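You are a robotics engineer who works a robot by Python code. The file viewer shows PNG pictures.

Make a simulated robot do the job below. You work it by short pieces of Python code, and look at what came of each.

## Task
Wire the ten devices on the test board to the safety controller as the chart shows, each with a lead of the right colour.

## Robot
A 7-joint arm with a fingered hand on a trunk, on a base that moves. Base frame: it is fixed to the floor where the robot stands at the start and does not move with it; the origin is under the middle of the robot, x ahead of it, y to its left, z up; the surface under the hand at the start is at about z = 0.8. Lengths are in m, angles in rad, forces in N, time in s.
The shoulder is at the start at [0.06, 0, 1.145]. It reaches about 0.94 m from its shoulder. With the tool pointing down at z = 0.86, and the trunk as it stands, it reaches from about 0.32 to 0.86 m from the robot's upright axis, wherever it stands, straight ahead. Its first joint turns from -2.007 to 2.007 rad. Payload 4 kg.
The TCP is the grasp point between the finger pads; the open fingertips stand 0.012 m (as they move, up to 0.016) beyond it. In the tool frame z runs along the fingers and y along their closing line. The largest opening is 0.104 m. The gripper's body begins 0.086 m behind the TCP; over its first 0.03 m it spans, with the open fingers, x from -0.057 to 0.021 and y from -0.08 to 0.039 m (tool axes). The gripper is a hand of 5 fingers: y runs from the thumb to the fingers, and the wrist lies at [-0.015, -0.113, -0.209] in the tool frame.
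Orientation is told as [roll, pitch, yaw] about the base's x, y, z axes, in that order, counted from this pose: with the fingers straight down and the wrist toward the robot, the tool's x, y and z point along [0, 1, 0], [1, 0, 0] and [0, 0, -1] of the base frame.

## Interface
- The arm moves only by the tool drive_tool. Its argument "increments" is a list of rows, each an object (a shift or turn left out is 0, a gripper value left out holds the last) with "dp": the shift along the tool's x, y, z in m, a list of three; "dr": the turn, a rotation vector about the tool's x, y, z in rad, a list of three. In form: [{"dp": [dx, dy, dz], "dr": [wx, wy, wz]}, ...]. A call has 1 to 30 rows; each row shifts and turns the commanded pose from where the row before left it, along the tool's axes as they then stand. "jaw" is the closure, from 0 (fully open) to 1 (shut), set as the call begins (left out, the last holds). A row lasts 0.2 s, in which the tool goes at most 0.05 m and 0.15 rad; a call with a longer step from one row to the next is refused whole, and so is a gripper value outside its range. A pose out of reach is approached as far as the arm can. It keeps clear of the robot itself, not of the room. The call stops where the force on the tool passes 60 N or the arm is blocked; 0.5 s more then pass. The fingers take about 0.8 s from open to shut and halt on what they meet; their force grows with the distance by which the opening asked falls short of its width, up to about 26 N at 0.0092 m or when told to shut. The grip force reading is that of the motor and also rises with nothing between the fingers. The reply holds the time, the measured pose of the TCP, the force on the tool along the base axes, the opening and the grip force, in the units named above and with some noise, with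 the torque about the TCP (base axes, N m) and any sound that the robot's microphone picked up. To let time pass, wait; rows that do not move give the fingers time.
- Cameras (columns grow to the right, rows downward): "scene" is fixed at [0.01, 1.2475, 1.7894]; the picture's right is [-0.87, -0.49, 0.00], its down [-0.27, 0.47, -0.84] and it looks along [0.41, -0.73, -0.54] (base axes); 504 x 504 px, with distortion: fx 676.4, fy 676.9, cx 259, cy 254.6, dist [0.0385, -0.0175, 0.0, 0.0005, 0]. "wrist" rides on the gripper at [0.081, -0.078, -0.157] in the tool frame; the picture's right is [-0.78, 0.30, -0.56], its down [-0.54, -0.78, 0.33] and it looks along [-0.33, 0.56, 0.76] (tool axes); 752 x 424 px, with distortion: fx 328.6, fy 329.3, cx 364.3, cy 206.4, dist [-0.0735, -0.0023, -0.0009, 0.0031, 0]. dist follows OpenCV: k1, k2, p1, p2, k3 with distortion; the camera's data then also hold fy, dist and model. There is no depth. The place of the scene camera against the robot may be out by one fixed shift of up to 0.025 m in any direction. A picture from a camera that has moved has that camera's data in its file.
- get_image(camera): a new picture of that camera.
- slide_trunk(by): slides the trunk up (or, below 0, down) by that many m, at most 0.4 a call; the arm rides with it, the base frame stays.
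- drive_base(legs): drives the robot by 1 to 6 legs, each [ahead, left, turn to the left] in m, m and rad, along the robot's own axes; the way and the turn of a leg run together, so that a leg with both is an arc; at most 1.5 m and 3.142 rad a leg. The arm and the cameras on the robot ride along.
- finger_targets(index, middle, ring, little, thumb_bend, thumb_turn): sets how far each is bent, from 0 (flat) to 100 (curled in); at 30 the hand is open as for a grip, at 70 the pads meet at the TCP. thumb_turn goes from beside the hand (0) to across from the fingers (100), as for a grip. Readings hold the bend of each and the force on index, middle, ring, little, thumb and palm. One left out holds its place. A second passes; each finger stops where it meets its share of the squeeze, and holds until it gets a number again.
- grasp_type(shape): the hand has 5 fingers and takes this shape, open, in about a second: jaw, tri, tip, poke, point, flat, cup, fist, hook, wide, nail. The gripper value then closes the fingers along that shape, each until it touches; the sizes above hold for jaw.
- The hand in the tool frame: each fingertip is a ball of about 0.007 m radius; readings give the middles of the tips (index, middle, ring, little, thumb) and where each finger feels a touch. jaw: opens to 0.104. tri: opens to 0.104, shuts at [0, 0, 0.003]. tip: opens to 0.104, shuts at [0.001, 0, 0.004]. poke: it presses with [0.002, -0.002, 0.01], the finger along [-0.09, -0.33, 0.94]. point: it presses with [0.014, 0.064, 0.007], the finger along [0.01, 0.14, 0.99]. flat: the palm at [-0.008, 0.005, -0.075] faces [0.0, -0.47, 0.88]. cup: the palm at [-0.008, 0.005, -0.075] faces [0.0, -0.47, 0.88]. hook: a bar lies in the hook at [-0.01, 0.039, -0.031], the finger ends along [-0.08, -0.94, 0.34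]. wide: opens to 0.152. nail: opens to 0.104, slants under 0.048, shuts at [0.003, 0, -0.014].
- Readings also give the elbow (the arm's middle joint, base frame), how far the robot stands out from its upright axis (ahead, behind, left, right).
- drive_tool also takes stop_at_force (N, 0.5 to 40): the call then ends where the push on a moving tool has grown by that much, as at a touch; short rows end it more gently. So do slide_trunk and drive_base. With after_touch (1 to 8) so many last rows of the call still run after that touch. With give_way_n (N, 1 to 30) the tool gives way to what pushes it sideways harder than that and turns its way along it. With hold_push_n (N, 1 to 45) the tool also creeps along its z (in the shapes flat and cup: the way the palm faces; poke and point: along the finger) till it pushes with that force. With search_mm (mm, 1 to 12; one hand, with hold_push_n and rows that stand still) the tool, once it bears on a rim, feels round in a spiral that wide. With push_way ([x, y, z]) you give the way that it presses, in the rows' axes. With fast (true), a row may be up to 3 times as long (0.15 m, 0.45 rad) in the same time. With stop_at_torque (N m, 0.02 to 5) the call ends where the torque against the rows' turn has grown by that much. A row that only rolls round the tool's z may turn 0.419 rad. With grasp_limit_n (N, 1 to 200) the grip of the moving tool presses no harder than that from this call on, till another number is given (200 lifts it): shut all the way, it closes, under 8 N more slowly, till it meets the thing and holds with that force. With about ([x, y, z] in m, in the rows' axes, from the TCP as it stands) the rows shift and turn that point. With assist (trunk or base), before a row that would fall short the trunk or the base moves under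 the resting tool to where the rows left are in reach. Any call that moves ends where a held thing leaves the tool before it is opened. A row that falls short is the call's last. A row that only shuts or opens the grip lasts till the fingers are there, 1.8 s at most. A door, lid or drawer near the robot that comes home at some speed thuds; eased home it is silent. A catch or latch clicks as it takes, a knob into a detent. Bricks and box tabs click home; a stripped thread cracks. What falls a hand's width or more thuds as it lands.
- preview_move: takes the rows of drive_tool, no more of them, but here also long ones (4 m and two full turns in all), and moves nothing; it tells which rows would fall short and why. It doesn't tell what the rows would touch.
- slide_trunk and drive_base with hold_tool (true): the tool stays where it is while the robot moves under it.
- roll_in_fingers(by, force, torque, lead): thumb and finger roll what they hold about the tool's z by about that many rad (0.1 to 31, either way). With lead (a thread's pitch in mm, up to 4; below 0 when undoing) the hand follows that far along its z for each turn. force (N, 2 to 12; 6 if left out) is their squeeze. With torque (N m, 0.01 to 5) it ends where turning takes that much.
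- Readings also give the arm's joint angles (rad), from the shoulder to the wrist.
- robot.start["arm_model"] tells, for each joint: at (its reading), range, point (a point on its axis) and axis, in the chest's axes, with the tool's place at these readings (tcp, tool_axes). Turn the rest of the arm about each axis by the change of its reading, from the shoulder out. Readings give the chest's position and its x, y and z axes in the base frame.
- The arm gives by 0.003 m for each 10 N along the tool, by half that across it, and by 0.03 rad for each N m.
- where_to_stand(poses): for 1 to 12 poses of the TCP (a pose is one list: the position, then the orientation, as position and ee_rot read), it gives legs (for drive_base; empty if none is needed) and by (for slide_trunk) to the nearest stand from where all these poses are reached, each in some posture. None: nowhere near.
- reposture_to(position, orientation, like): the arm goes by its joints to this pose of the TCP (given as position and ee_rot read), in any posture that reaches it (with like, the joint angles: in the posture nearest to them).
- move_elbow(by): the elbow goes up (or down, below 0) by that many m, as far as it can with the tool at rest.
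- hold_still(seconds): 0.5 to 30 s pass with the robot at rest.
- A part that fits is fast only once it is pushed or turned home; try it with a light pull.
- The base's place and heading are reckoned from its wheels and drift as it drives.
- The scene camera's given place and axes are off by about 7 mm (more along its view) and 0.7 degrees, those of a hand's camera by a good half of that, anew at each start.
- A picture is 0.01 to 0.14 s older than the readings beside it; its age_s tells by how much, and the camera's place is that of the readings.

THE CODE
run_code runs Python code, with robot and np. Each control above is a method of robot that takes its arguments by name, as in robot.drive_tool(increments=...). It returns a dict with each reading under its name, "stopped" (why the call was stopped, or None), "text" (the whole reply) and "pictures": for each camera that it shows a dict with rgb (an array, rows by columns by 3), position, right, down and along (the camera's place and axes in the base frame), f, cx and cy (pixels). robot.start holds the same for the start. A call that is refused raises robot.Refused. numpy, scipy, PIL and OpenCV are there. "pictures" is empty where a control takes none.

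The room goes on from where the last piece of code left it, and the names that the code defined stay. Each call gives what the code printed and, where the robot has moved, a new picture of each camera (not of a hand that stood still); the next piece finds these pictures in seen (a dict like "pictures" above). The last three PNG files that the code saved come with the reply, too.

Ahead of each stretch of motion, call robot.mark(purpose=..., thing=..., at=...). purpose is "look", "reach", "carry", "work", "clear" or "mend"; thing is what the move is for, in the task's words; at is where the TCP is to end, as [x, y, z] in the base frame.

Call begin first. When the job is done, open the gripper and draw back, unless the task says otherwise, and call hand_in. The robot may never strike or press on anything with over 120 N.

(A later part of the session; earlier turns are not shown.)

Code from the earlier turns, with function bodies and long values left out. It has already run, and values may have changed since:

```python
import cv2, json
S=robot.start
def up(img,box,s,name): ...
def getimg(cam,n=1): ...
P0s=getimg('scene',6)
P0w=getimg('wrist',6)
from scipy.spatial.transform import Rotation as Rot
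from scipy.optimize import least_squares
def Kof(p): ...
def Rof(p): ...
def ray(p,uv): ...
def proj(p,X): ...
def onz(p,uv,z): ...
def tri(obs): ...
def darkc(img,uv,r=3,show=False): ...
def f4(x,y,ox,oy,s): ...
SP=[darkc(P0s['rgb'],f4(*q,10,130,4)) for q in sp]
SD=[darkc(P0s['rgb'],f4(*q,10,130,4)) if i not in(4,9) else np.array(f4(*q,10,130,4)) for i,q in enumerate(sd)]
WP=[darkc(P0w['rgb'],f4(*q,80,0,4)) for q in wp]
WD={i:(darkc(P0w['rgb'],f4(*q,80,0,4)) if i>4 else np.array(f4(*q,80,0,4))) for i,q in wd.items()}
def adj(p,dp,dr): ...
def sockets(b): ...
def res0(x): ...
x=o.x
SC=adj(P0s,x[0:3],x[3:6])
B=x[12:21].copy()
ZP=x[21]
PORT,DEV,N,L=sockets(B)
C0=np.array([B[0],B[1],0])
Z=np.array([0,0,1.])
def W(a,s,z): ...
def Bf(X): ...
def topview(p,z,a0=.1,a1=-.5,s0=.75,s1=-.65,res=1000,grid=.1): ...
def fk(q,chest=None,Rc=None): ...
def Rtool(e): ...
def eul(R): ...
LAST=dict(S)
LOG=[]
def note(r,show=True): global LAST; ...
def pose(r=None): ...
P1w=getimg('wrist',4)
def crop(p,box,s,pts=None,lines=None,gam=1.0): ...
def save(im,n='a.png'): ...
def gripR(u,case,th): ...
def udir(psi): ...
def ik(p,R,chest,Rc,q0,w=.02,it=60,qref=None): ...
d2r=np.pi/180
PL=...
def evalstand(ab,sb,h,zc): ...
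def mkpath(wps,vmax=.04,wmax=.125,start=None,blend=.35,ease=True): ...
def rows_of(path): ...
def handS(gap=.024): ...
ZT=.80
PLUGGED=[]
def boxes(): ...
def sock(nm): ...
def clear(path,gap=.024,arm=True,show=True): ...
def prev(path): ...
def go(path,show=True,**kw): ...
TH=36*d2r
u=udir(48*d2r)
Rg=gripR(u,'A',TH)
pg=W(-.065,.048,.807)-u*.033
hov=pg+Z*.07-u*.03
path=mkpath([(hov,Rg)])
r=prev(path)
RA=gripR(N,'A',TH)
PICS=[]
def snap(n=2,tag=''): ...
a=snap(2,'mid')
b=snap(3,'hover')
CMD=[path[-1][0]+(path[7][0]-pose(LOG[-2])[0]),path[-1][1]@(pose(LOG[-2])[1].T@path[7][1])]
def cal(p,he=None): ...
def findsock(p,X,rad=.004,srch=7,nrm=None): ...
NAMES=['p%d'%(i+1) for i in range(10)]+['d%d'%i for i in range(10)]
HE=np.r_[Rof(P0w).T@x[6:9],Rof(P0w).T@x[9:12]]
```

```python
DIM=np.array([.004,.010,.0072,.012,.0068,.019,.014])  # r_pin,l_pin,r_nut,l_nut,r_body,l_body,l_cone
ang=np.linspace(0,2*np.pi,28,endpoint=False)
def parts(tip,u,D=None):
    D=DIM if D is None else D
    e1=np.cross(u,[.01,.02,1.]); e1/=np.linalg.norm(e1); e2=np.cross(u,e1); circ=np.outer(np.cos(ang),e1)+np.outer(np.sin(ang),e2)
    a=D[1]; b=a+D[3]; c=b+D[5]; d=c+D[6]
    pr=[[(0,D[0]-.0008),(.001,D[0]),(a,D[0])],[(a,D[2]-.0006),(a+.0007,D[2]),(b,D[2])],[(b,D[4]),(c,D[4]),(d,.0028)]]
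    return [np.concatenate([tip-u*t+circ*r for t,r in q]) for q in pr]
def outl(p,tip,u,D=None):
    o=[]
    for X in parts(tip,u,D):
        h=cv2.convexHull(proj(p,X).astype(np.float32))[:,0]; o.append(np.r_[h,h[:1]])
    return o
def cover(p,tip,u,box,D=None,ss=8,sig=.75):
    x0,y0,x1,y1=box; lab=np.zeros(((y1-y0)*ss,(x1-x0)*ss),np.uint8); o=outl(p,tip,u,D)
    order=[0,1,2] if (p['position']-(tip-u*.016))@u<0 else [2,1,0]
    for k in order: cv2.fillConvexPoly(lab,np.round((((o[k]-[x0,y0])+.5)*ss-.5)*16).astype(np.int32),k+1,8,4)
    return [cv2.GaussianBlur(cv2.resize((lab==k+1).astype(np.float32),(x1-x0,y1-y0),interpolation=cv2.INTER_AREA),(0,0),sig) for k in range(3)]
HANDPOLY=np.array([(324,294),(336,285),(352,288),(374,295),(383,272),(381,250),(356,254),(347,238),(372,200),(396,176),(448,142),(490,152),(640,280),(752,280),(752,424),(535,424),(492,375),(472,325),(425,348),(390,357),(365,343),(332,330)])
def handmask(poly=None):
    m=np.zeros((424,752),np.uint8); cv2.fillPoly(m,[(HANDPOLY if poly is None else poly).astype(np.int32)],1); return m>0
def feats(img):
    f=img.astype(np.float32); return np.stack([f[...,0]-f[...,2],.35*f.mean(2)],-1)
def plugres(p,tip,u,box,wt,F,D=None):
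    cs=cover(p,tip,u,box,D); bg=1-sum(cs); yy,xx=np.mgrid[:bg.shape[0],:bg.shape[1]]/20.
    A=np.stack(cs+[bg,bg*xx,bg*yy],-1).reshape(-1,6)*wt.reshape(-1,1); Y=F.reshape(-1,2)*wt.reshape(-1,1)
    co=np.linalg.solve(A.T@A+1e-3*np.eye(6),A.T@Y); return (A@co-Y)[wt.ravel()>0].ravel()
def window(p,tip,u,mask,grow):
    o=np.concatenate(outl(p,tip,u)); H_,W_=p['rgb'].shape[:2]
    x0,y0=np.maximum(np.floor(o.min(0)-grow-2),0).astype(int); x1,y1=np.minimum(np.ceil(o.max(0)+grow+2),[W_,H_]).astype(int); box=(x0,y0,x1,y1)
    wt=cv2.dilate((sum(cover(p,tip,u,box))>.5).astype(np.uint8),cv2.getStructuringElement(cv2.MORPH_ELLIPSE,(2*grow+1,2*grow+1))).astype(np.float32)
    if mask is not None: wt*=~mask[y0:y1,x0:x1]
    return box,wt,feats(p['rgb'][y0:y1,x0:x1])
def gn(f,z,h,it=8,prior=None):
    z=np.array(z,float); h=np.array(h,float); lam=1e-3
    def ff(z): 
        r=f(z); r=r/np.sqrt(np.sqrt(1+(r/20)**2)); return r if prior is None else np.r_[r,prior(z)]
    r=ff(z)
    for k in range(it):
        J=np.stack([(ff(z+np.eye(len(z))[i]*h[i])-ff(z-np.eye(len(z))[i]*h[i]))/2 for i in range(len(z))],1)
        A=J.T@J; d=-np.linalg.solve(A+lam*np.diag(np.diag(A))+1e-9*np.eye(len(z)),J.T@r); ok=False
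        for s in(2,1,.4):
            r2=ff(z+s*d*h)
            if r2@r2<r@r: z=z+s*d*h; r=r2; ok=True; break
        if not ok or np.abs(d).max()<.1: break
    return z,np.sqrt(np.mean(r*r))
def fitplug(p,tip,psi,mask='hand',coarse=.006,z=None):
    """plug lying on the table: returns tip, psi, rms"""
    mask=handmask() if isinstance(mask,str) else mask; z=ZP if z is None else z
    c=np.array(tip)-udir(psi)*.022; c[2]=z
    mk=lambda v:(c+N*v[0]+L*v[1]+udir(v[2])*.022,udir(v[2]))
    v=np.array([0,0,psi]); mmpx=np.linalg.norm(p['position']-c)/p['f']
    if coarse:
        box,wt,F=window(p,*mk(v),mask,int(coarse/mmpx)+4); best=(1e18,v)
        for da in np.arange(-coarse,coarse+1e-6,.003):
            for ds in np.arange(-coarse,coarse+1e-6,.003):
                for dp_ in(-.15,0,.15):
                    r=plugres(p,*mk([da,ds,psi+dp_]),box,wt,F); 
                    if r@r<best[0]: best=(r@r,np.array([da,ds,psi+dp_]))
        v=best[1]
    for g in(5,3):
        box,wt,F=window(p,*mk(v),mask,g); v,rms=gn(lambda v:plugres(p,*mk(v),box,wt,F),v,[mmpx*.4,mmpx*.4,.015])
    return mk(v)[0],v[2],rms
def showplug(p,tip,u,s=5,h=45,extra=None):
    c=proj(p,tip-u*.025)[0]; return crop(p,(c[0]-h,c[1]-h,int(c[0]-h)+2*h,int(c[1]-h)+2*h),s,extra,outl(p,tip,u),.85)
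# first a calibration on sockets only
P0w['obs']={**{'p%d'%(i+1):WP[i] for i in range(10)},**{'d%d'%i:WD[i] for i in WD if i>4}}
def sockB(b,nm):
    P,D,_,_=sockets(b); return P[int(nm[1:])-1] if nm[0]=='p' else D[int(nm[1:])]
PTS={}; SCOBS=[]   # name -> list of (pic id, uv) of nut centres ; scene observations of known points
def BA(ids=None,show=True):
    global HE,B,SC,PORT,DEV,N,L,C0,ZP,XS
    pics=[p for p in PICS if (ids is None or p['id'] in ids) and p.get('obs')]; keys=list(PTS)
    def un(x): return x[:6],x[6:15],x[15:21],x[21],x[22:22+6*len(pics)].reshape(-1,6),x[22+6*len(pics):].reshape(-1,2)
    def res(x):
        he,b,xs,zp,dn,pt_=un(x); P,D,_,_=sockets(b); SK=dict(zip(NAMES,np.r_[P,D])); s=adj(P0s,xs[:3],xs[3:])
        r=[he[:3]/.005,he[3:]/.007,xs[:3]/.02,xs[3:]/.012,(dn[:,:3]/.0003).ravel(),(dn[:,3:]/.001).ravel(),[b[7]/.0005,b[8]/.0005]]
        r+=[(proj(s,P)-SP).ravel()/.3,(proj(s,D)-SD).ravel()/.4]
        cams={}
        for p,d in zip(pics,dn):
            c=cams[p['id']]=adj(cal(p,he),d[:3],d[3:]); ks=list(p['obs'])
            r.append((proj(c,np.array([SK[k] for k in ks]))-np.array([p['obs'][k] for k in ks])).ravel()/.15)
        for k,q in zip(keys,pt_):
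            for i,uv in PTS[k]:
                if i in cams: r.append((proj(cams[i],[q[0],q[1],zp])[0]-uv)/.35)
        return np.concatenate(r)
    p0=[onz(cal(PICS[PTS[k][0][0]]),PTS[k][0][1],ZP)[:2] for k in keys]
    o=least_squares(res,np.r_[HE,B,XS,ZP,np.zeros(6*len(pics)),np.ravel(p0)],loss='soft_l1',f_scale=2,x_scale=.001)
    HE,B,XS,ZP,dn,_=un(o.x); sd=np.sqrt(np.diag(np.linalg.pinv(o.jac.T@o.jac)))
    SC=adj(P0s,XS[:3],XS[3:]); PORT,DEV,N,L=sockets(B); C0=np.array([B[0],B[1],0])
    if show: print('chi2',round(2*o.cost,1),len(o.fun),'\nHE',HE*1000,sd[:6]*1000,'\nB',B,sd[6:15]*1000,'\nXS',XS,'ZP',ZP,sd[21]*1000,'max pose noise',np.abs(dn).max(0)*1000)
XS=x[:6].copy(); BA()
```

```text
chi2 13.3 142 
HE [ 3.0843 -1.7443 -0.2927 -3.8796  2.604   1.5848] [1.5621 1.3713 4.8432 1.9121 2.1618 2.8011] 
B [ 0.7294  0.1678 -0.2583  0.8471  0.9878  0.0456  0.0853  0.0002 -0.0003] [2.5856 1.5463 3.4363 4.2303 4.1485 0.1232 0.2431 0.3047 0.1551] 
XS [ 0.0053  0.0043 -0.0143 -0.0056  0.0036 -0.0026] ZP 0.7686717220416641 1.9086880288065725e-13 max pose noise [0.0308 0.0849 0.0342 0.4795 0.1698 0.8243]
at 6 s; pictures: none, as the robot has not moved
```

```python
ims=[]; FIT={}
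for k,ids in [('B2a',[0,1,2]),('B2b',[0,1,2]),('B3a',[0,1]),('B3b',[0,1]),('Y4a',[0,2]),('Y4b',[0,2]),('Y3a',[0,1,2]),('Y3b',[0,1,2])]:
    a_,s_,ps,_=PL[k]; tip=W(a_,s_,ZP); ps*=d2r; PTS[k]=[]
    for i in ids:
        pc=cal(PICS[i]); tip,ps,rms=fitplug(pc,tip,ps,coarse=.009 if i==0 else .006)
        FIT[k,i]=(tip,ps); PTS[k].append((i,proj(pc,tip-udir(ps)*.016)[0]))
        print(k,i,Bf(tip),round(ps/d2r,1),round(rms,1)); ims.append(showplug(pc,tip,udir(ps),3,36))
def tile(ims,n):
    ims=list(ims)+[np.zeros_like(ims[0])]*(-len(ims)%n); return np.concatenate([np.concatenate(ims[i:i+n],1) for i in range(0,len(ims),n)],0)
save(tile(ims,5)); BA()
```

```text
B2a 0 [-0.0534  0.069   0.7687] 47.5 7.9
B2a 1 [-0.0515  0.0636  0.7687] 47.6 8.2
B2a 2 [-0.0491  0.0546  0.7687] 47.0 8.4
B2b 0 [-0.0822  0.1102  0.7687] 50.0 8.3
B2b 1 [-0.081   0.1067  0.7687] 49.7 8.5
B2b 2 [-0.0804  0.0997  0.7687] 48.3 8.5
B3a 0 [-0.1902  0.1194  0.7687] 105.1 8.2
B3a 1 [-0.1927  0.1159  0.7687] 104.5 8.8
B3b 0 [-0.223   0.1051  0.7687] 99.6 7.6
B3b 1 [-0.2266  0.1007  0.7687] 99.3 9.1
Y4a 0 [-0.048  -0.3857  0.7687] -54.0 8.5
Y4a 2 [-0.0413 -0.3778  0.7687] -37.2 1.5
Y4b 0 [-0.0809 -0.4084  0.7687] -56.3 9.5
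Y4b 2 [-0.0911 -0.3984  0.7687] -59.9 6.5
Y3a 0 [-0.182  -0.3809  0.7687] -116.1 8.6
Y3a 1 [-0.1795 -0.3898  0.7687] -117.1 13.6
Y3a 2 [-0.1918 -0.3961  0.7687] -131.3 10.8
Y3b 0 [-0.2167 -0.3553  0.7687] -110.2 9.1
Y3b 1 [-0.2164 -0.3627  0.7687] -110.9 14.3
Y3b 2 [-0.2247 -0.3613  0.7687] -118.7 11.0
chi2 689.6 182 
HE [ 0.9297 -2.4876 -0.3695 -3.4037  5.4426  4.2198] [1.5104 1.3632 4.8517 1.9043 2.1205 2.7628] 
B [ 0.7307  0.1684 -0.2612  0.8479  0.9882  0.0455  0.0852 -0.     -0.0003] [2.5828 1.5375 3.3901 4.2394 4.1553 0.1234 0.2421 0.302  0.1567] 
XS [ 0.0106  0.0064 -0.0178 -0.0068  0.002  -0.0063] ZP 0.7788563461445681 4.443399554752221 max pose noise [0.1427 0.186  0.1087 0.7628 0.3843 0.2109]
at 6 s; pictures: a.png
```

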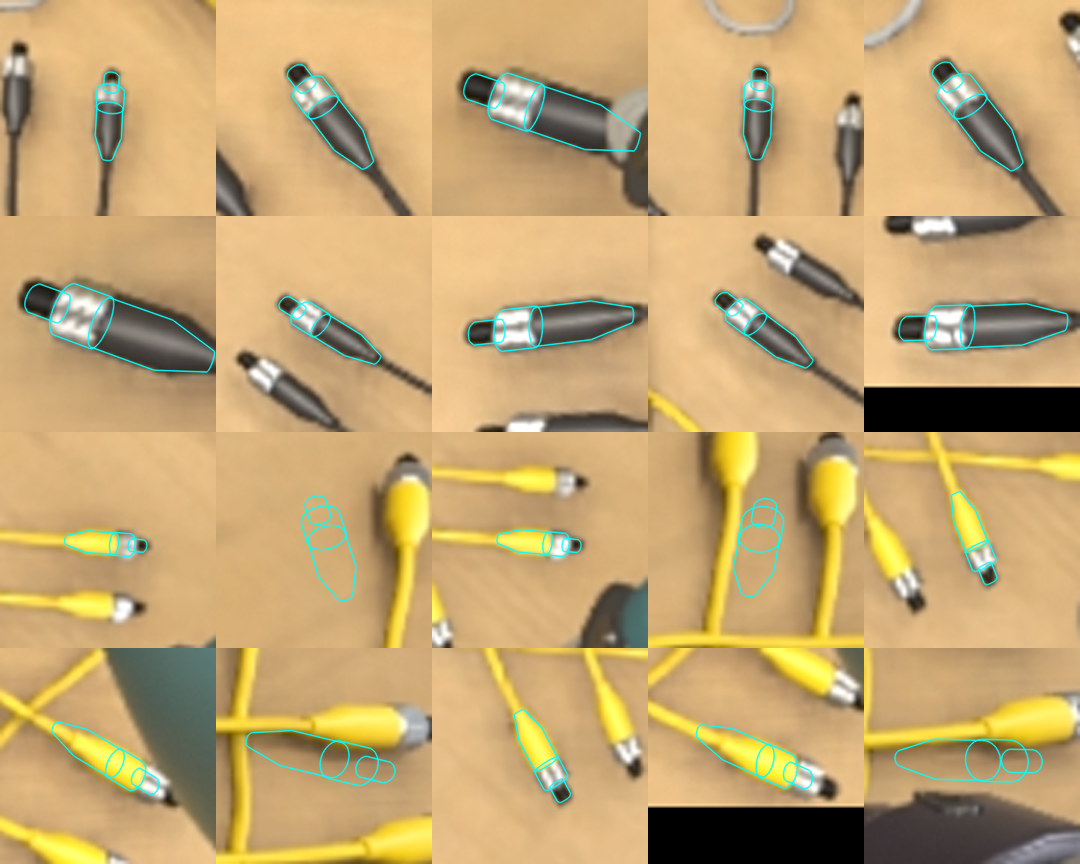

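```python
for k in list(PTS):
    if k[0]=='Y': del PTS[k]
BA()
ims=[]; FIT={}
for k,ids in [('B2a',[0,1,2]),('B2b',[0,1,2]),('B3a',[0,1]),('B3b',[0,1]),('Y4a',[0,2]),('Y4b',[0,2]),('Y3a',[0,1,2]),('Y3b',[0,1,2])]:
    a_,s_,ps,_=PL[k]; tip=W(a_,s_,ZP); ps*=d2r; PTS[k]=[]
    for i in ids:
        pc=cal(PICS[i]); tip,ps,rms=fitplug(pc,tip,ps,coarse=.009 if i==0 else .003)
        FIT[k,i]=(tip,ps); PTS[k].append((i,proj(pc,tip-udir(ps)*.016)[0]))
        print(k,i,Bf(tip),round(ps/d2r,1),round(rms,1)); ims.append(showplug(pc,tip,udir(ps),3,36))
save(tile(ims,5)); BA()
```

```text
chi2 20.5 162 
HE [ 3.6058 -1.2243 -0.1926 -3.3169  1.6884  0.8502] [1.5062 1.3247 4.8415 1.8723 2.0519 2.7159] 
B [ 0.7291  0.1677 -0.2572  0.8467  0.9875  0.0456  0.0854  0.0002 -0.0004] [2.5767 1.5425 3.3136 4.2193 4.14   0.1212 0.2393 0.3045 0.1546] 
XS [ 0.004   0.0045 -0.0145 -0.0059  0.0036 -0.0019] ZP 0.8066672533739053 4.404522764009105 max pose noise [0.018  0.0805 0.1051 0.4574 0.1985 0.9765]
B2a 0 [-0.0672  0.0533  0.8067] 47.6 7.0
B2a 1 [-0.0667  0.0525  0.8067] 47.6 7.8
B2a 2 [-0.067   0.0521  0.8067] 47.8 7.6
B2b 0 [-0.0941  0.0921  0.8067] 50.0 7.1
B2b 1 [-0.0937  0.0916  0.8067] 49.8 7.8
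B2b 2 [-0.094   0.0913  0.8067] 49.4 7.9
B3a 0 [-0.1965  0.1007  0.8067] 104.8 7.3
B3a 1 [-0.1963  0.1003  0.8067] 104.2 8.4
B3b 0 [-0.2271  0.0871  0.8067] 99.5 7.2
B3b 1 [-0.2273  0.0867  0.8067] 99.5 8.3
Y4a 0 [-0.0624 -0.3747  0.8067] -54.0 8.2
Y4a 2 [-0.0612 -0.3793  0.8067] -53.0 13.3
Y4b 0 [-0.0932 -0.3958  0.8067] -56.2 9.2
Y4b 2 [-0.0922 -0.4004  0.8067] -54.7 13.6
Y3a 0 [-0.1892 -0.3704  0.8067] -116.2 7.8
Y3a 1 [-0.1891 -0.3727  0.8067] -116.0 10.6
Y3a 2 [-0.1893 -0.375   0.8067] -117.6 11.3
Y3b 0 [-0.2216 -0.3464  0.8067] -110.2 8.5
Y3b 1 [-0.2219 -0.3483  0.8067] -110.6 10.5
Y3b 2 [-0.222  -0.3507  0.8067] -111.0 11.6
chi2 15.8 182 
HE [ 3.5603 -1.271  -0.2046 -3.3662  1.7484  0.9245] [1.3939 1.2151 4.8409 1.6671 1.9089 2.5767] 
B [ 0.7291  0.1678 -0.2573  0.8468  0.9875  0.0456  0.0854  0.0003 -0.0004] [2.565  1.513  3.1398 4.2117 4.1321 0.1158 0.2261 0.3005 0.154 ] 
XS [ 0.0043  0.0044 -0.0146 -0.0059  0.0037 -0.002 ] ZP 0.8096813462140403 4.24372080265071 max pose noise [0.02   0.0857 0.1008 0.504  0.2148 0.8918]
at 6 s; pictures: a.png
```

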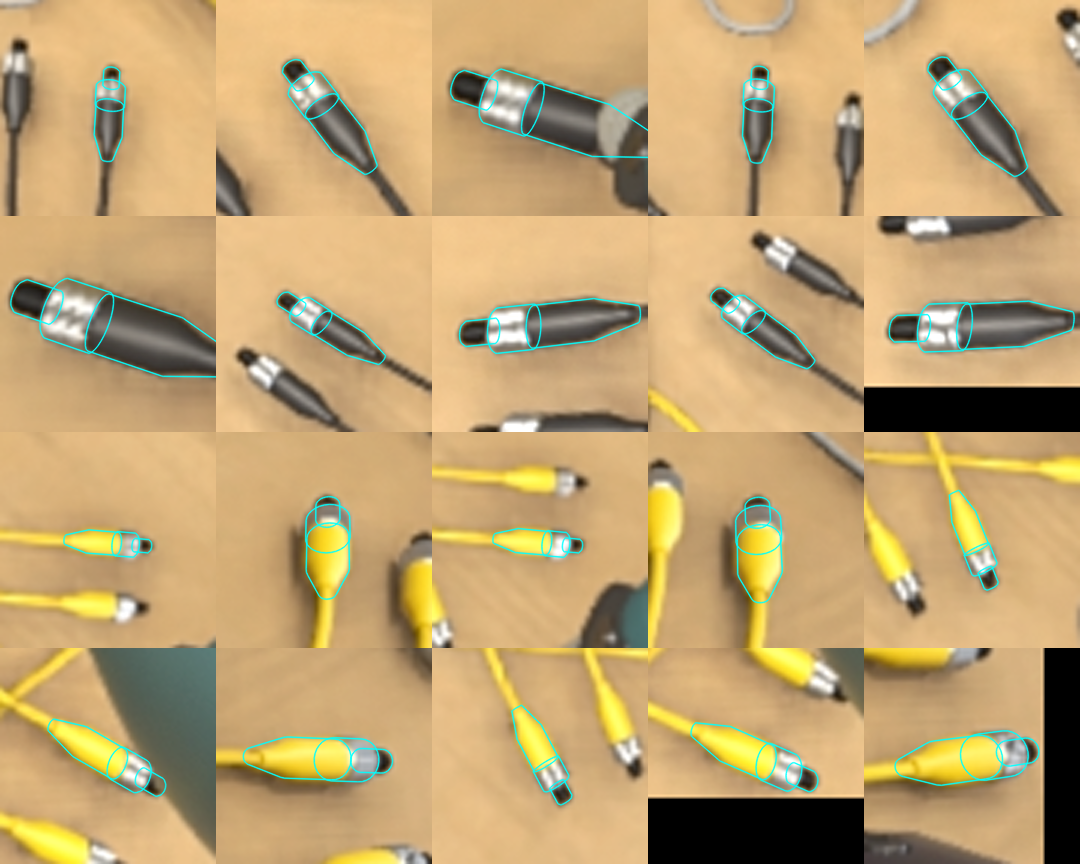

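```python
for k,i in [('B2b',2),('B3a',1),('B3b',1),('B2b',1),('Y3b',0)]:
    pc=cal(PICS[i]); tip,ps,rms=fitplug(pc,*FIT[k,i],coarse=.003)
    box,wt,F=window(pc,tip,udir(ps),handmask(),4)
    z,rms=gn(lambda v:plugres(pc,tip+N*v[0]+L*v[1],udir(v[2]),box,wt,F,v[3:]),np.r_[0,0,ps,DIM],[.0003,.0003,.015]+[.0003]*7,it=12)
    print(k,i,z[:2]*1000,z[3:]*1000,rms)
pc=cal(b); tp=b['tips']@b['Rt'].T+b['tcp']
def circ(p,X,r):
    d=X-p['position']; e1=np.cross(d,Z); e1/=np.linalg.norm(e1); e2=np.cross(d,e1); e2/=np.linalg.norm(e2)
    q=proj(p,X+r*(np.outer(np.cos(ang),e1)+np.outer(np.sin(ang),e2))); return np.r_[q,q[:1]]
i1=crop(pc,(300,200,410,330),5,proj(pc,tp),[circ(pc,tp[j],.007) for j in(0,4)],.8)
P1w['tcp'],P1w['Rt']=pose(LOG[0]); pc=cal(P1w); tp=np.array(LOG[0]['fingertips'])@P1w['Rt'].T+P1w['tcp']
i2=crop(pc,(290,340,400,405),5,proj(pc,tp),[circ(pc,tp[j],.007) for j in(0,4)],.8); i3=crop(pc,(330,155,440,220),5,proj(pc,tp),[circ(pc,tp[j],.007) for j in(0,4)],.8)
save(np.concatenate([i1,np.concatenate([i3,i2],0)],1))
```

```text
B2b 2 [0.1256 0.1958] [ 3.7714 10.3659  6.7597 11.5763  6.9762 14.8163 20.9926] 7.226295303939452
B3a 1 [ 0.0172 -0.0669] [ 3.7809  9.81    6.8105 11.629   7.0857 14.6281 20.6165] 7.95785354196473
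B3b 1 [-0.0303  0.2714] [ 3.7811 10.6098  7.2389 11.6848  6.9619 14.7185 20.6998] 7.574756044099966
B2b 1 [0.0431 0.121 ] [ 3.8058 10.0954  6.8052 11.9549  7.0927 13.5831 23.4541] 7.364732924887561
Y3b 0 [0.1638 0.279 ] [ 4.054   9.8383  7.0587 11.7566  7.3767 14.6923 24.0902] 7.162993818389875
at 6 s; pictures: a.png
```

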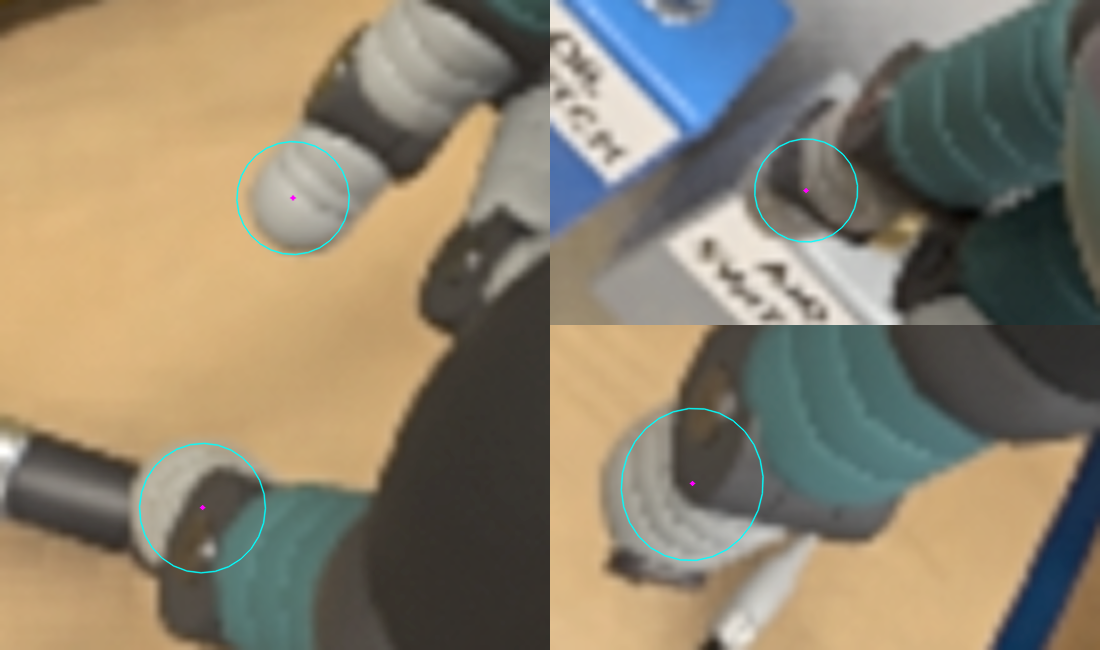

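```python
DIM=np.array([.0039,.010,.007,.012,.007,.015,.021])
PIN=np.array([.0003,.0005,.0038])
def mk(wps,**kw): return mkpath(wps,start=(CMD[0],CMD[1]),**kw)
def go(path,show=True,**kw):
    global CMD
    rows=rows_of([tuple(CMD)]+list(path[1:]))
    while rows:
        r=robot.drive_tool(increments=rows[:30],**kw); rows=rows[30:]
        note(r,show and (not rows or r['stopped'] is not None))
        if r['stopped']: break
    p,R=pose()
    if show: print('   off by',(Bf(p)-Bf(path[-1][0]))*1000,'mm',Rot.from_matrix(R@path[-1][1].T).as_rotvec(),'q',r['joint angles'])
    CMD=[p,R] if (r['stopped'] or 'hold_push_n' in kw or 'give_way_n' in kw) else [np.array(path[-1][0]),np.array(path[-1][1])]
    return r
def line(d,n):
    return [(CMD[0]+np.array(d)*k/n,CMD[1]) for k in range(n+1)]
tip,ps,rms=fitplug(cal(b),*FIT['B2a',2],coarse=.003); print(Bf(tip),ps/d2r)
u=udir(ps); Rg=gripR(u,'A',TH); pg=tip-u*.029-Rg@PIN
path=mk([(pg+Z*.03,Rg,.6),(pg+Z*.009,Rg,.4)]); clear(path)
go(path); c=snap(2,'low')
tip2,ps2,rms=fitplug(cal(c),tip,ps,coarse=0); print(Bf(tip2),ps2/d2r,rms)
save(showplug(cal(c),tip2,udir(ps2),5,60))
```

```text
[-0.0682  0.0519  0.8097] 47.486340805639145
rows 6 near(d,row,sphere/52): {'table': (0.011, 6, 0)} ik 0.0 q [-1.09  1.39 -0.84  1.52 -0.3   0.07  2.52]
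t 7.4 stop None B [-0.0908  0.0291  0.823 ] F [-0.5, -0.7, 0.4] M [0.01, 0.01, -0.02] gap 0.028 grip 0.2 ff [0.0, 0.0, 0.0, 0.0, 0.1, 0.1]
   > joints allow a turn about the tool's z of: [2.618, -0.524]
   off by [-0.9875  0.0387  1.4207] mm [ 0.0048 -0.0001  0.0003] q [-1.094, 1.368, -0.829, 1.543, -0.51, 0.056, 2.719]
[-0.0677  0.0528  0.8097] 47.74110065715997 7.320082822059464
at 7 s; pictures: scene, wrist, a.png
```

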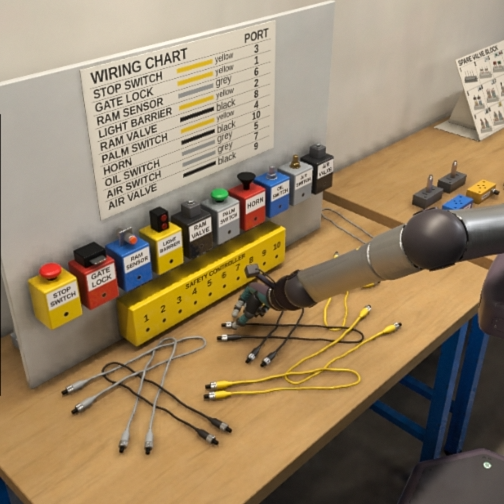

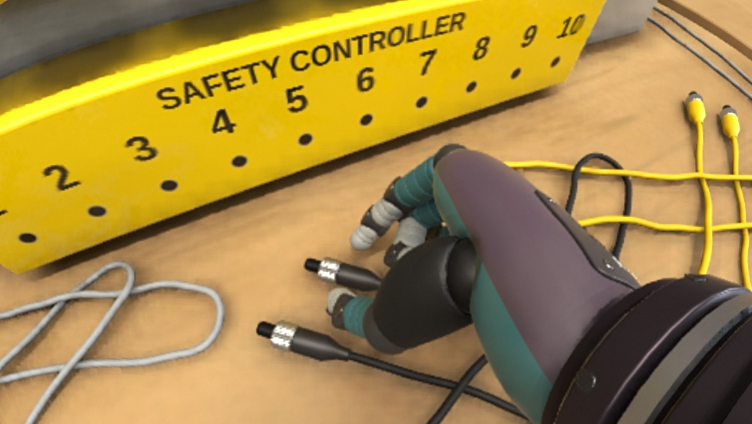

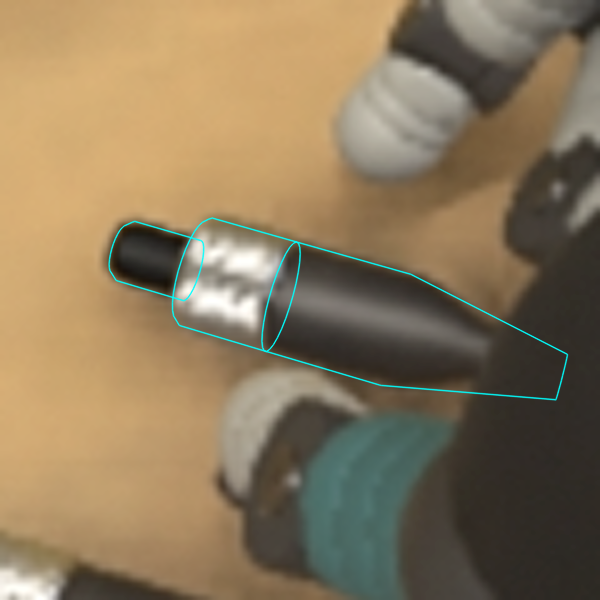

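```python
for r_ in (S,LAST):
    w=r_['pictures'].get('wrist')
    if w is not None:
        p_,R_=pose(r_); print(R_.T@(w['position']-p_),(R_.T@Rof(w)).T.ravel())
print('cam moved since',(c['position']-LAST['pictures']['wrist']['position'])*1000 if 'wrist' in LAST['pictures'] else None)
r=go(line(-Z*.016,16),stop_at_force=2.5); print(r['text'])
```

```text
[ 0.0807 -0.0779 -0.1563] [-0.7761  0.2972 -0.5562 -0.5346 -0.7778  0.3304 -0.3344  0.5537  0.7626]
cam moved since None
t 10.9 stop stopped in row 15: the force on the tool changed by as much as was asked; the commanded pose now lies on the row's line, as far along as the tool got B [-0.0906  0.0287  0.8122] F [-0.2, -1.0, 3.2] M [0.03, 0.07, 0.02] gap 0.0265 grip 0.0 ff [0.0, 0.0, 0.1, 0.0, 2.2, 0.0]
   > touch: [-, -, -, -, [-0.0049, -0.0218, 0.0124]]
   > joints allow a turn about the tool's z of: [2.618, -0.349]
   > stopped in row 15: the force on the tool changed by as much as was asked; the commanded pose now lies on the row's line, as far along as the tool got
   off by [-0.789  -0.3227  6.6207] mm [0.0065 0.001  0.0003] q [-1.096, 1.403, -0.833, 1.525, -0.489, 0.049, 2.726]
t: 10.9
position: [0.6488, 0.2186, 0.8122]
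ee_rot: [0.631, 0.006, -0.999]
ft_force: [-0.2, -1.0, 3.2]
moment: [0.03, 0.07, 0.02]
finger_gap: 0.0265
grip_force: 0.0
shape: tip
bend: [60.0, 93.0, 95.0, 96.0, 61.0, 100.0]
finger forces: [0.0, 0.0, 0.1, 0.0, 2.2, 0.0]
fingertips: [[0.0013, 0.0199, 0.0045], [-0.0086, -0.0034, -0.0469], [-0.0248, -0.0069, -0.0548], [-0.0359, -0.0073, -0.0618], [-0.0006, -0.0208, 0.0031]]
touch: [-, -, -, -, [-0.0049, -0.0218, 0.0124]]
joint angles: [-1.096, 1.403, -0.833, 1.525, -0.489, 0.049, 2.726]
elbow: [0.2179, 0.3073, 1.203]
joints allow a turn about the tool's z of: [2.618, -0.349]
trunk travel left (down, up): [-0.725, 0.265]
robot x, y, heading: [-0.0, 0.0004, 0.002]
stands out: [0.674, 0.276, 0.383, 0.276]
chest position: [-0.0007, 0.0017, 1.145]
chest axes: [[1.0, 0.0, -0.0012], [0.0, 1.0, -0.0019], [0.0012, 0.0019, 1.0]]
stopped in row 15: the force on the tool changed by as much as was asked; the commanded pose now lies on the row's line, as far along as the tool got
at 11 s; pictures: scene, wrist
```

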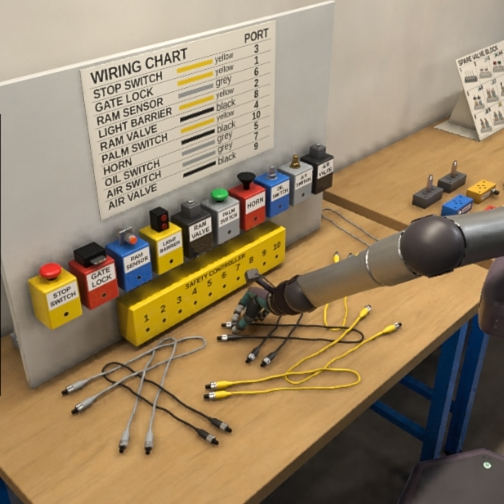

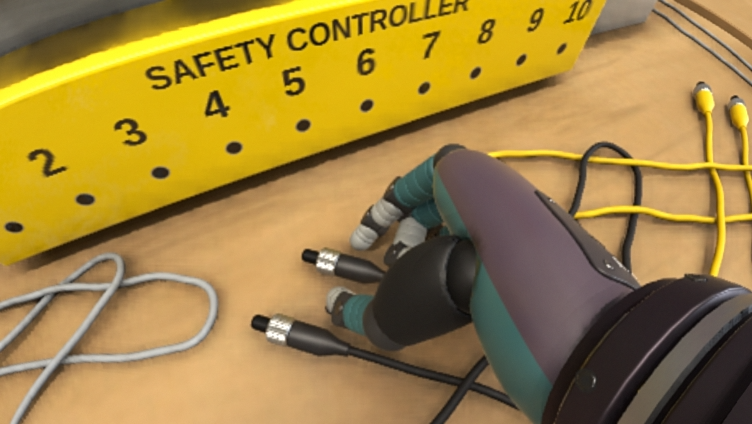

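```python
CAMP=np.array([.081,-.078,-.157]); CAMR=np.array([[-.7763,.2957,-.5568],[-.5344,-.7772,.3322],[-.3346,.5554,.7613]]).T
U_,_,V_=np.linalg.svd(CAMR); CAMR=U_@V_
def snap(n=2,tag=''):
    ps=[robot.get_image(camera='wrist')['pictures']['wrist'] for i in range(n)]
    p=dict(ps[-1]); p['rgb']=np.clip(np.mean([q['rgb'] for q in ps],0)+.5,0,255).astype(np.uint8)
    p['position']=np.mean([q['position'] for q in ps],0); R=Rot.from_matrix([Rof(q) for q in ps]).mean().as_matrix(); p['right'],p['down'],p['along']=R.T
    p['spread']=np.ptp([q['position'] for q in ps],axis=0)
    p['Rt']=R@CAMR.T; p['tcp']=p['position']-p['Rt']@CAMP
    p['tag']=tag; p['tips']=np.array(LAST['fingertips']); p['base']=list(LAST['robot x, y, heading']); p['id']=len(PICS); PICS.append(p); return p
def autosock(p,names=None,srch=5,show=False,mask=True):
    pc=cal(p); p['obs']={}; s=''; hm=cv2.dilate(handmask().astype(np.uint8),np.ones((13,13)))
    for nm in names or NAMES:
        if nm in('d4','d9') or nm in PLUGGED: continue
        X=sock(nm); d=X-pc['position']; d/=np.linalg.norm(d)
        if d@pc['along']<.55 or d@N<.15: continue
        c_=proj(pc,X)[0]
        if not(0<c_[0]<751 and 0<c_[1]<423) or (mask and hm[int(c_[1]),int(c_[0])]): continue
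        f=findsock(pc,X,rad=.0045,srch=srch)
        if f is None: continue
        ok=f[4]>.85 and .8<f[3]<1.2 and f[2]<.06*f[1]
        s+='%s%s %s | '%(nm,'' if ok else '(x)',(f[0]-c_).round(1))
        if ok: p['obs'][nm]=f[0]
    if show: print(p['tag'],s)
    return p['obs']
e=snap(2,'touch'); print(e['spread'],e['tcp'])
r=note(robot.drive_tool(increments=[{'dp':[0,0,0]}],jaw=1)); print(r['text'])
g=snap(3,'closed'); print(g['spread'],g['tcp'])
for p in(c,e,g): autosock(p,show=True)
save(np.concatenate([crop(e,(285,205,415,335),5,gam=.8),crop(g,(285,205,415,335),5,gam=.8)],1))
```

```text
[0. 0. 0.] [0.6499 0.2178 0.8124]
t 12.2 stop None B [-0.0907  0.029   0.8118] F [-0.6, -0.4, 0.8] M [-0.01, 0.04, 0.0] gap 0.0121 grip 11.0 ff [18.5, 0.1, 0.0, 0.0, 18.1, 0.0]
   > mean force: [-0.31, 0.28, 1.63]
   > touch: [[0.0009, 0.0078, 0.0036], -, -, -, [-0.0003, -0.007, 0.004]]
   > joints allow a turn about the tool's z of: [2.618, -0.349]
t: 12.2
position: [0.6488, 0.2189, 0.8118]
ee_rot: [0.631, 0.004, -0.999]
ft_force: [-0.6, -0.4, 0.8]
mean force: [-0.31, 0.28, 1.63]
moment: [-0.01, 0.04, 0.0]
finger_gap: 0.0121
grip_force: 11.0
shape: tip
bend: [67.0, 94.0, 97.0, 98.0, 67.0, 100.0]
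finger forces: [18.5, 0.1, 0.0, 0.0, 18.1, 0.0]
fingertips: [[0.001, 0.011, 0.003], [-0.0088, -0.0046, -0.0492], [-0.0241, -0.0068, -0.0579], [-0.0362, -0.0083, -0.0636], [0.0008, -0.0107, 0.0029]]
touch: [[0.0009, 0.0078, 0.0036], -, -, -, [-0.0003, -0.007, 0.004]]
joint angles: [-1.096, 1.403, -0.833, 1.525, -0.489, 0.051, 2.726]
elbow: [0.2157, 0.3064, 1.2014]
joints allow a turn about the tool's z of: [2.618, -0.349]
trunk travel left (down, up): [-0.725, 0.265]
robot x, y, heading: [-0.0, 0.0004, 0.002]
stands out: [0.669, 0.276, 0.383, 0.276]
chest position: [-0.0005, 0.0019, 1.145]
chest axes: [[1.0, 0.0, -0.0014], [0.0, 1.0, -0.0021], [0.0014, 0.0021, 1.0]]
[0. 0. 0.] [0.6499 0.218  0.8119]
low p1 [-1.4  0.9] | p2 [-1.6  0.6] | p3 [-1.7  0.5] | p4 [-1.8  0.2] | p5 [-1.9  0.1] | p6 [-1.8  0. ] | p7 [-2.  -0.2] | p8 [-2.  -0.3] | p9 [-2.1 -0.4] | p10 [-2.2 -0.5] | 
touch p2 [-0.  -1.4] | p3 [-0.4 -1.1] | p4 [-0.7 -0.9] | p5 [-0.9 -0.7] | p6 [-1.1 -0.4] | p7 [-1.3 -0.3] | p8 [-1.3 -0.2] | p9 [-1.3 -0. ] | p10 [-1.3  0. ] | 
closed p2 [ 0.2 -1.3] | p3 [-0.2 -0.9] | p4 [-0.6 -0.8] | p5 [-0.8 -0.6] | p6 [-1.  -0.3] | p7 [-1.2 -0.2] | p8 [-1.3 -0.1] | p9 [-1.3  0.1] | p10 [-1.3  0.1] |
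at 12 s; pictures: scene, wrist, a.png
```

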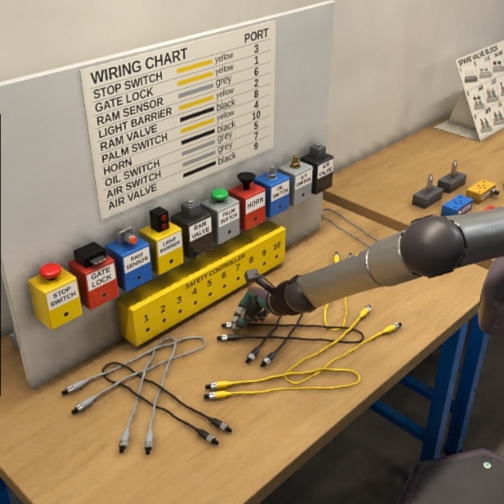

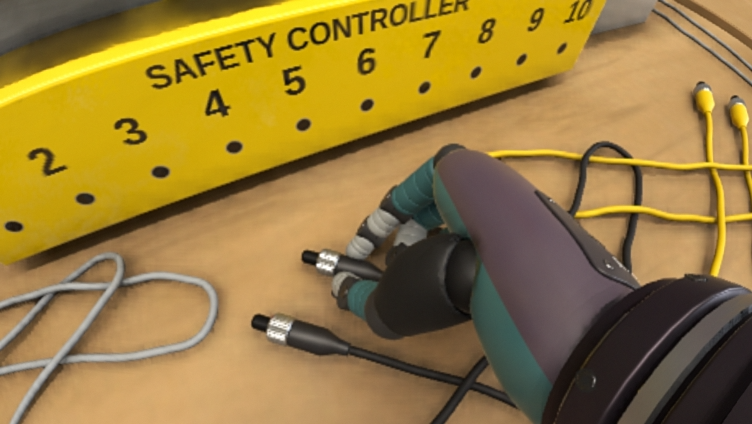

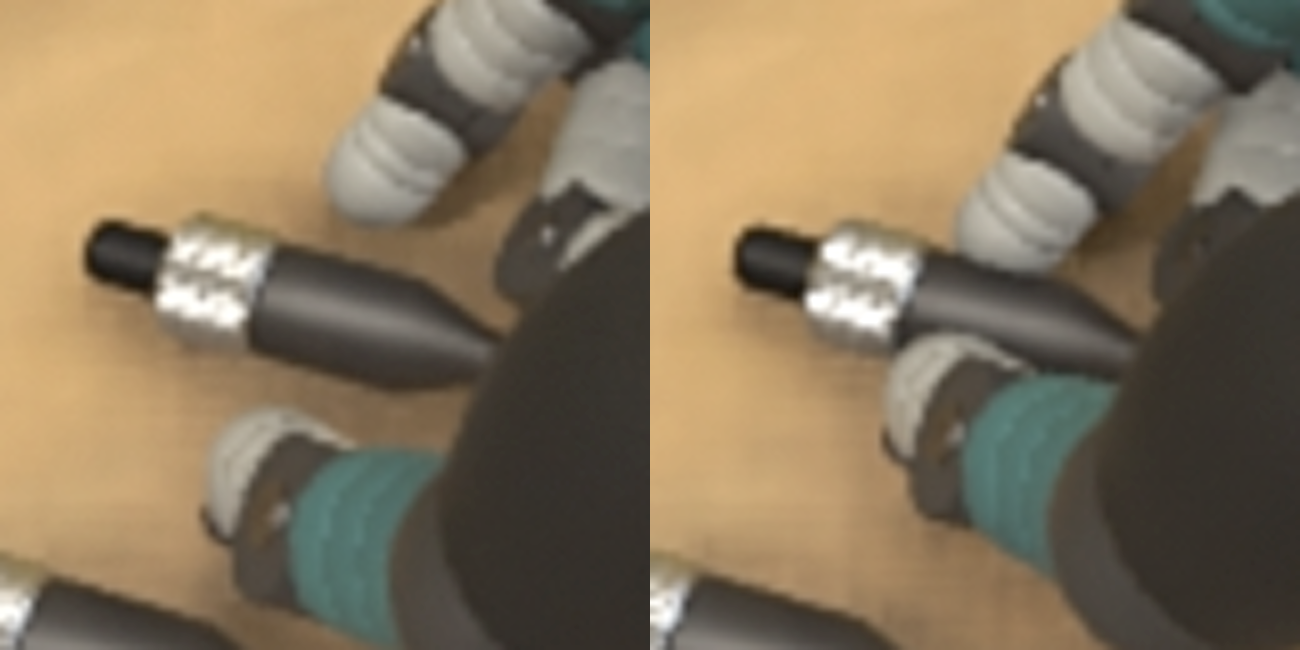

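```python
HANDC=np.array([(329,280),(335,270),(350,270),(346,262),(344,248),(358,225),(372,206),(396,176),(448,142),(490,152),(640,280),(752,280),(752,424),(535,424),(492,375),(472,325),(425,335),(390,345),(365,325),(335,308)])
for k in('B2a','B2b'):
    for p in (c,e)+((g,) if k=='B2b' else ()):
        pc=cal(p); tip,ps,rms=fitplug(pc,*FIT[k,2],coarse=.003); PTS[k].append((p['id'],proj(pc,tip-udir(ps)*.016)[0])); print(k,Bf(tip),ps/d2r,rms)
BA()
def pnp(p,sp=.0015,sr=.003,show=False):
    """camera pose against the board, from the sockets seen, with the readings as prior"""
    c0=cal(p); ks=list(p.get('obs',{}))
    if not ks: return c0
    X=np.array([sock(k) for k in ks]); uv=np.array([p['obs'][k] for k in ks])
    o=least_squares(lambda d:np.r_[d[:3]/sp,d[3:]/sr,(proj(adj(c0,d[:3],d[3:]),X)-uv).ravel()/.15],np.zeros(6),x_scale=.001,loss='soft_l1',f_scale=2)
    if show: print('pnp',len(ks),'shift',(o.x[:3]@np.array([N,L,Z]).T*1000).round(2),'turn',(o.x[3:]*1000).round(1),'rms px',round(np.sqrt(np.mean(o.fun[6:]**2))*.15,2))
    return adj(c0,o.x[:3],o.x[3:])
for p in PICS[1:]: pnp(p,show=True)
pc=pnp(g); tip,ps,rms=fitplug(pc,*FIT['B2a',2],mask=handmask(HANDC),coarse=.003); print(Bf(tip),ps/d2r,rms)
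def cam2tool():
    Rc=CAMR@Rot.from_rotvec(HE[3:]).as_matrix(); return CAMP+CAMR@HE[:3],Rc
def intool(pc,tip,u):
    t,Rc=cam2tool(); return t+Rc@Rof(pc).T@(tip-pc['position']),Rc@Rof(pc).T@u
TIPT,UT=intool(pc,tip,udir(ps)); print('in tool',TIPT,UT,'pinch',TIPT-UT*.029)
def aimR(UT,case,roll=0):
    R=gripR(N,case,TH); v=R@UT; ax=np.cross(v,N); R=Rot.from_rotvec(ax/np.linalg.norm(ax)*np.arcsin(np.linalg.norm(ax))).as_matrix()@R
    return Rot.from_rotvec(N*roll).as_matrix()@R
Ri=aimR(UT,'A'); pi_=sock('p9')-Ri@TIPT
path=mk([(CMD[0]+Z*.045-N*.005,CMD[1],.5),(pi_-N*.045+Z*.012,Ri,.8),(pi_-N*.028,Ri,.4)]); clear(path,.012); prev(path)
save(showplug(pc,tip,udir(ps),5,50))
```

```text
B2a [-0.0676  0.0528  0.8097] 47.830626237041585 7.321258721549105
B2a [-0.067   0.0524  0.8097] 48.104625383793035 7.681272666201046
B2b [-0.0946  0.0914  0.8097] 49.82038273598661 7.950913880784547
B2b [-0.0936  0.091   0.8097] 49.560058287863995 7.895599282896525
B2b [-0.0937  0.0909  0.8097] 49.38246404356432 8.02497096189495
chi2 42.4 266 
HE [ 3.9106 -0.662   0.2769 -2.3491  1.7676  1.2495] [1.3763 1.0926 4.8386 1.4309 1.8166 2.3052] 
B [ 0.7301  0.1674 -0.2576  0.8455  0.9866  0.0457  0.0856  0.0001 -0.0004] [2.525  1.4762 2.8433 4.1353 4.0939 0.0878 0.1801 0.289  0.1472] 
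XS [ 0.0029  0.0074 -0.0146 -0.0063  0.0027 -0.0024] ZP 0.8082168888996093 4.165870056554461 max pose noise [0.5439 0.3213 0.1681 0.7219 0.8029 3.5097]
pnp 11 shift [ 0.25  0.24 -0.11] turn [0.1 0.  0.9] rms px 0.04
pnp 10 shift [ 0.6   0.18 -0.13] turn [ 0.7 -0.6 -0.9] rms px 0.03
pnp 10 shift [ 0.28 -0.25 -0.1 ] turn [ 0.5 -0.2 -3.6] rms px 0.03
pnp 9 shift [-0.48 -0.08  0.08] turn [-0.4  0.3  1.3] rms px 0.03
pnp 9 shift [-0.49 -0.06  0.19] turn [-0.2  0.2  1.4] rms px 0.03
[-0.0691  0.0526  0.8082] 47.42813061682245 9.244095124243177
in tool [ 0.0239 -0.0002  0.0224] [0.8067 0.0025 0.5909] pinch [ 0.0005 -0.0002  0.0052]
rows 14 near(d,row,sphere/52): {'table': (0.002, 0, 7)} ik 0.0 q [-0.84  1.28 -0.75  1.48 -0.26  0.63  2.8 ]
preview: every row is in reach
fingertips at the last pose, as now bent (base frame): [[0.631, 0.016, 0.848], [0.597, 0.04, 0.884], [0.58, 0.048, 0.882], [0.568, 0.052, 0.88], [0.636, 0.037, 0.848]]
at 12 s; pictures: scene, wrist, a.png
```

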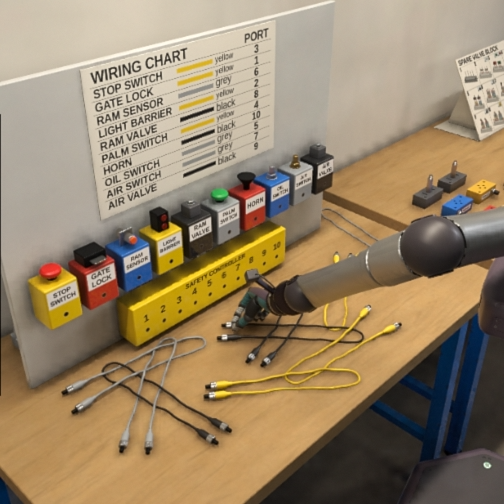

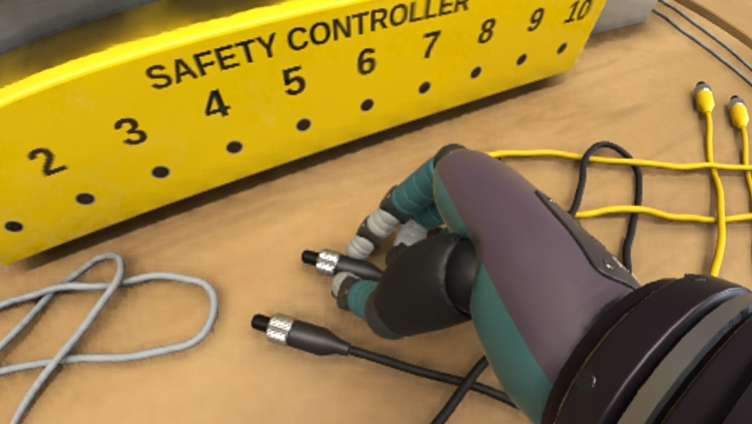

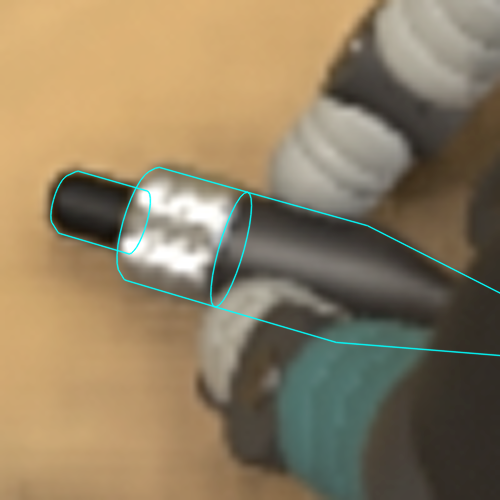

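```python
robot.mark(purpose='carry',thing='black lead to port 9',at=[float(v) for v in pi_+N*.01])
r=go(path); print(r['fingertips'],r.get('touch'))
h=snap(3,'pre'); autosock(h,show=True); ph=pnp(h,show=True)
def fromtool(pc,TIPT,UT):
    t,Rc=cam2tool(); R=Rof(pc)@Rc.T; return pc['position']+R@(TIPT-t),R@UT
tip,u=fromtool(ph,TIPT,UT); print(Bf(tip)-Bf(sock('p9')),u@np.array([N,L,Z]).T)
save(showplug(ph,tip,u,5,60))
```

```text
t 15.5 stop None B [-0.0595 -0.1614  0.8504] F [0.2, 0.2, -0.4] M [0.02, 0.03, -0.02] gap 0.0125 grip 11.3 ff [9.3, 0.1, 0.0, 0.0, 8.8, 0.0]
   > touch: [[0.0008, 0.0063, 0.0039], -, -, -, [-0.0001, -0.0074, 0.0045]]
   > joints allow a turn about the tool's z of: [2.094, -1.047]
   off by [ 1.052  -1.012   0.9755] mm [-0.0014 -0.0015  0.0019] q [-0.881, 1.307, -0.806, 1.491, -0.155, 0.613, 2.728]
[[0.001, 0.0121, 0.0026], [-0.0089, -0.0028, -0.059], [-0.0253, -0.0038, -0.0656], [-0.0369, -0.0054, -0.0718], [0.0017, -0.0119, 0.0034]] [[0.0008, 0.0063, 0.0039], None, None, None, [-0.0001, -0.0074, 0.0045]]
pre p7 [ 2.1 -2.5] | p8 [ 1.8 -2.2] | p9 [ 1.5 -1.9] | p10 [ 1.2 -1.6] | d6(x) [ 4.  -1.5] | 
pnp 4 shift [ 0.38  1.28 -0.11] turn [ 0.9 -0.5 -0.7] rms px 0.03
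[-0.0274  0.0002  0.0005] [1.     0.0006 0.0015]
at 16 s; pictures: scene, wrist, a.png
```

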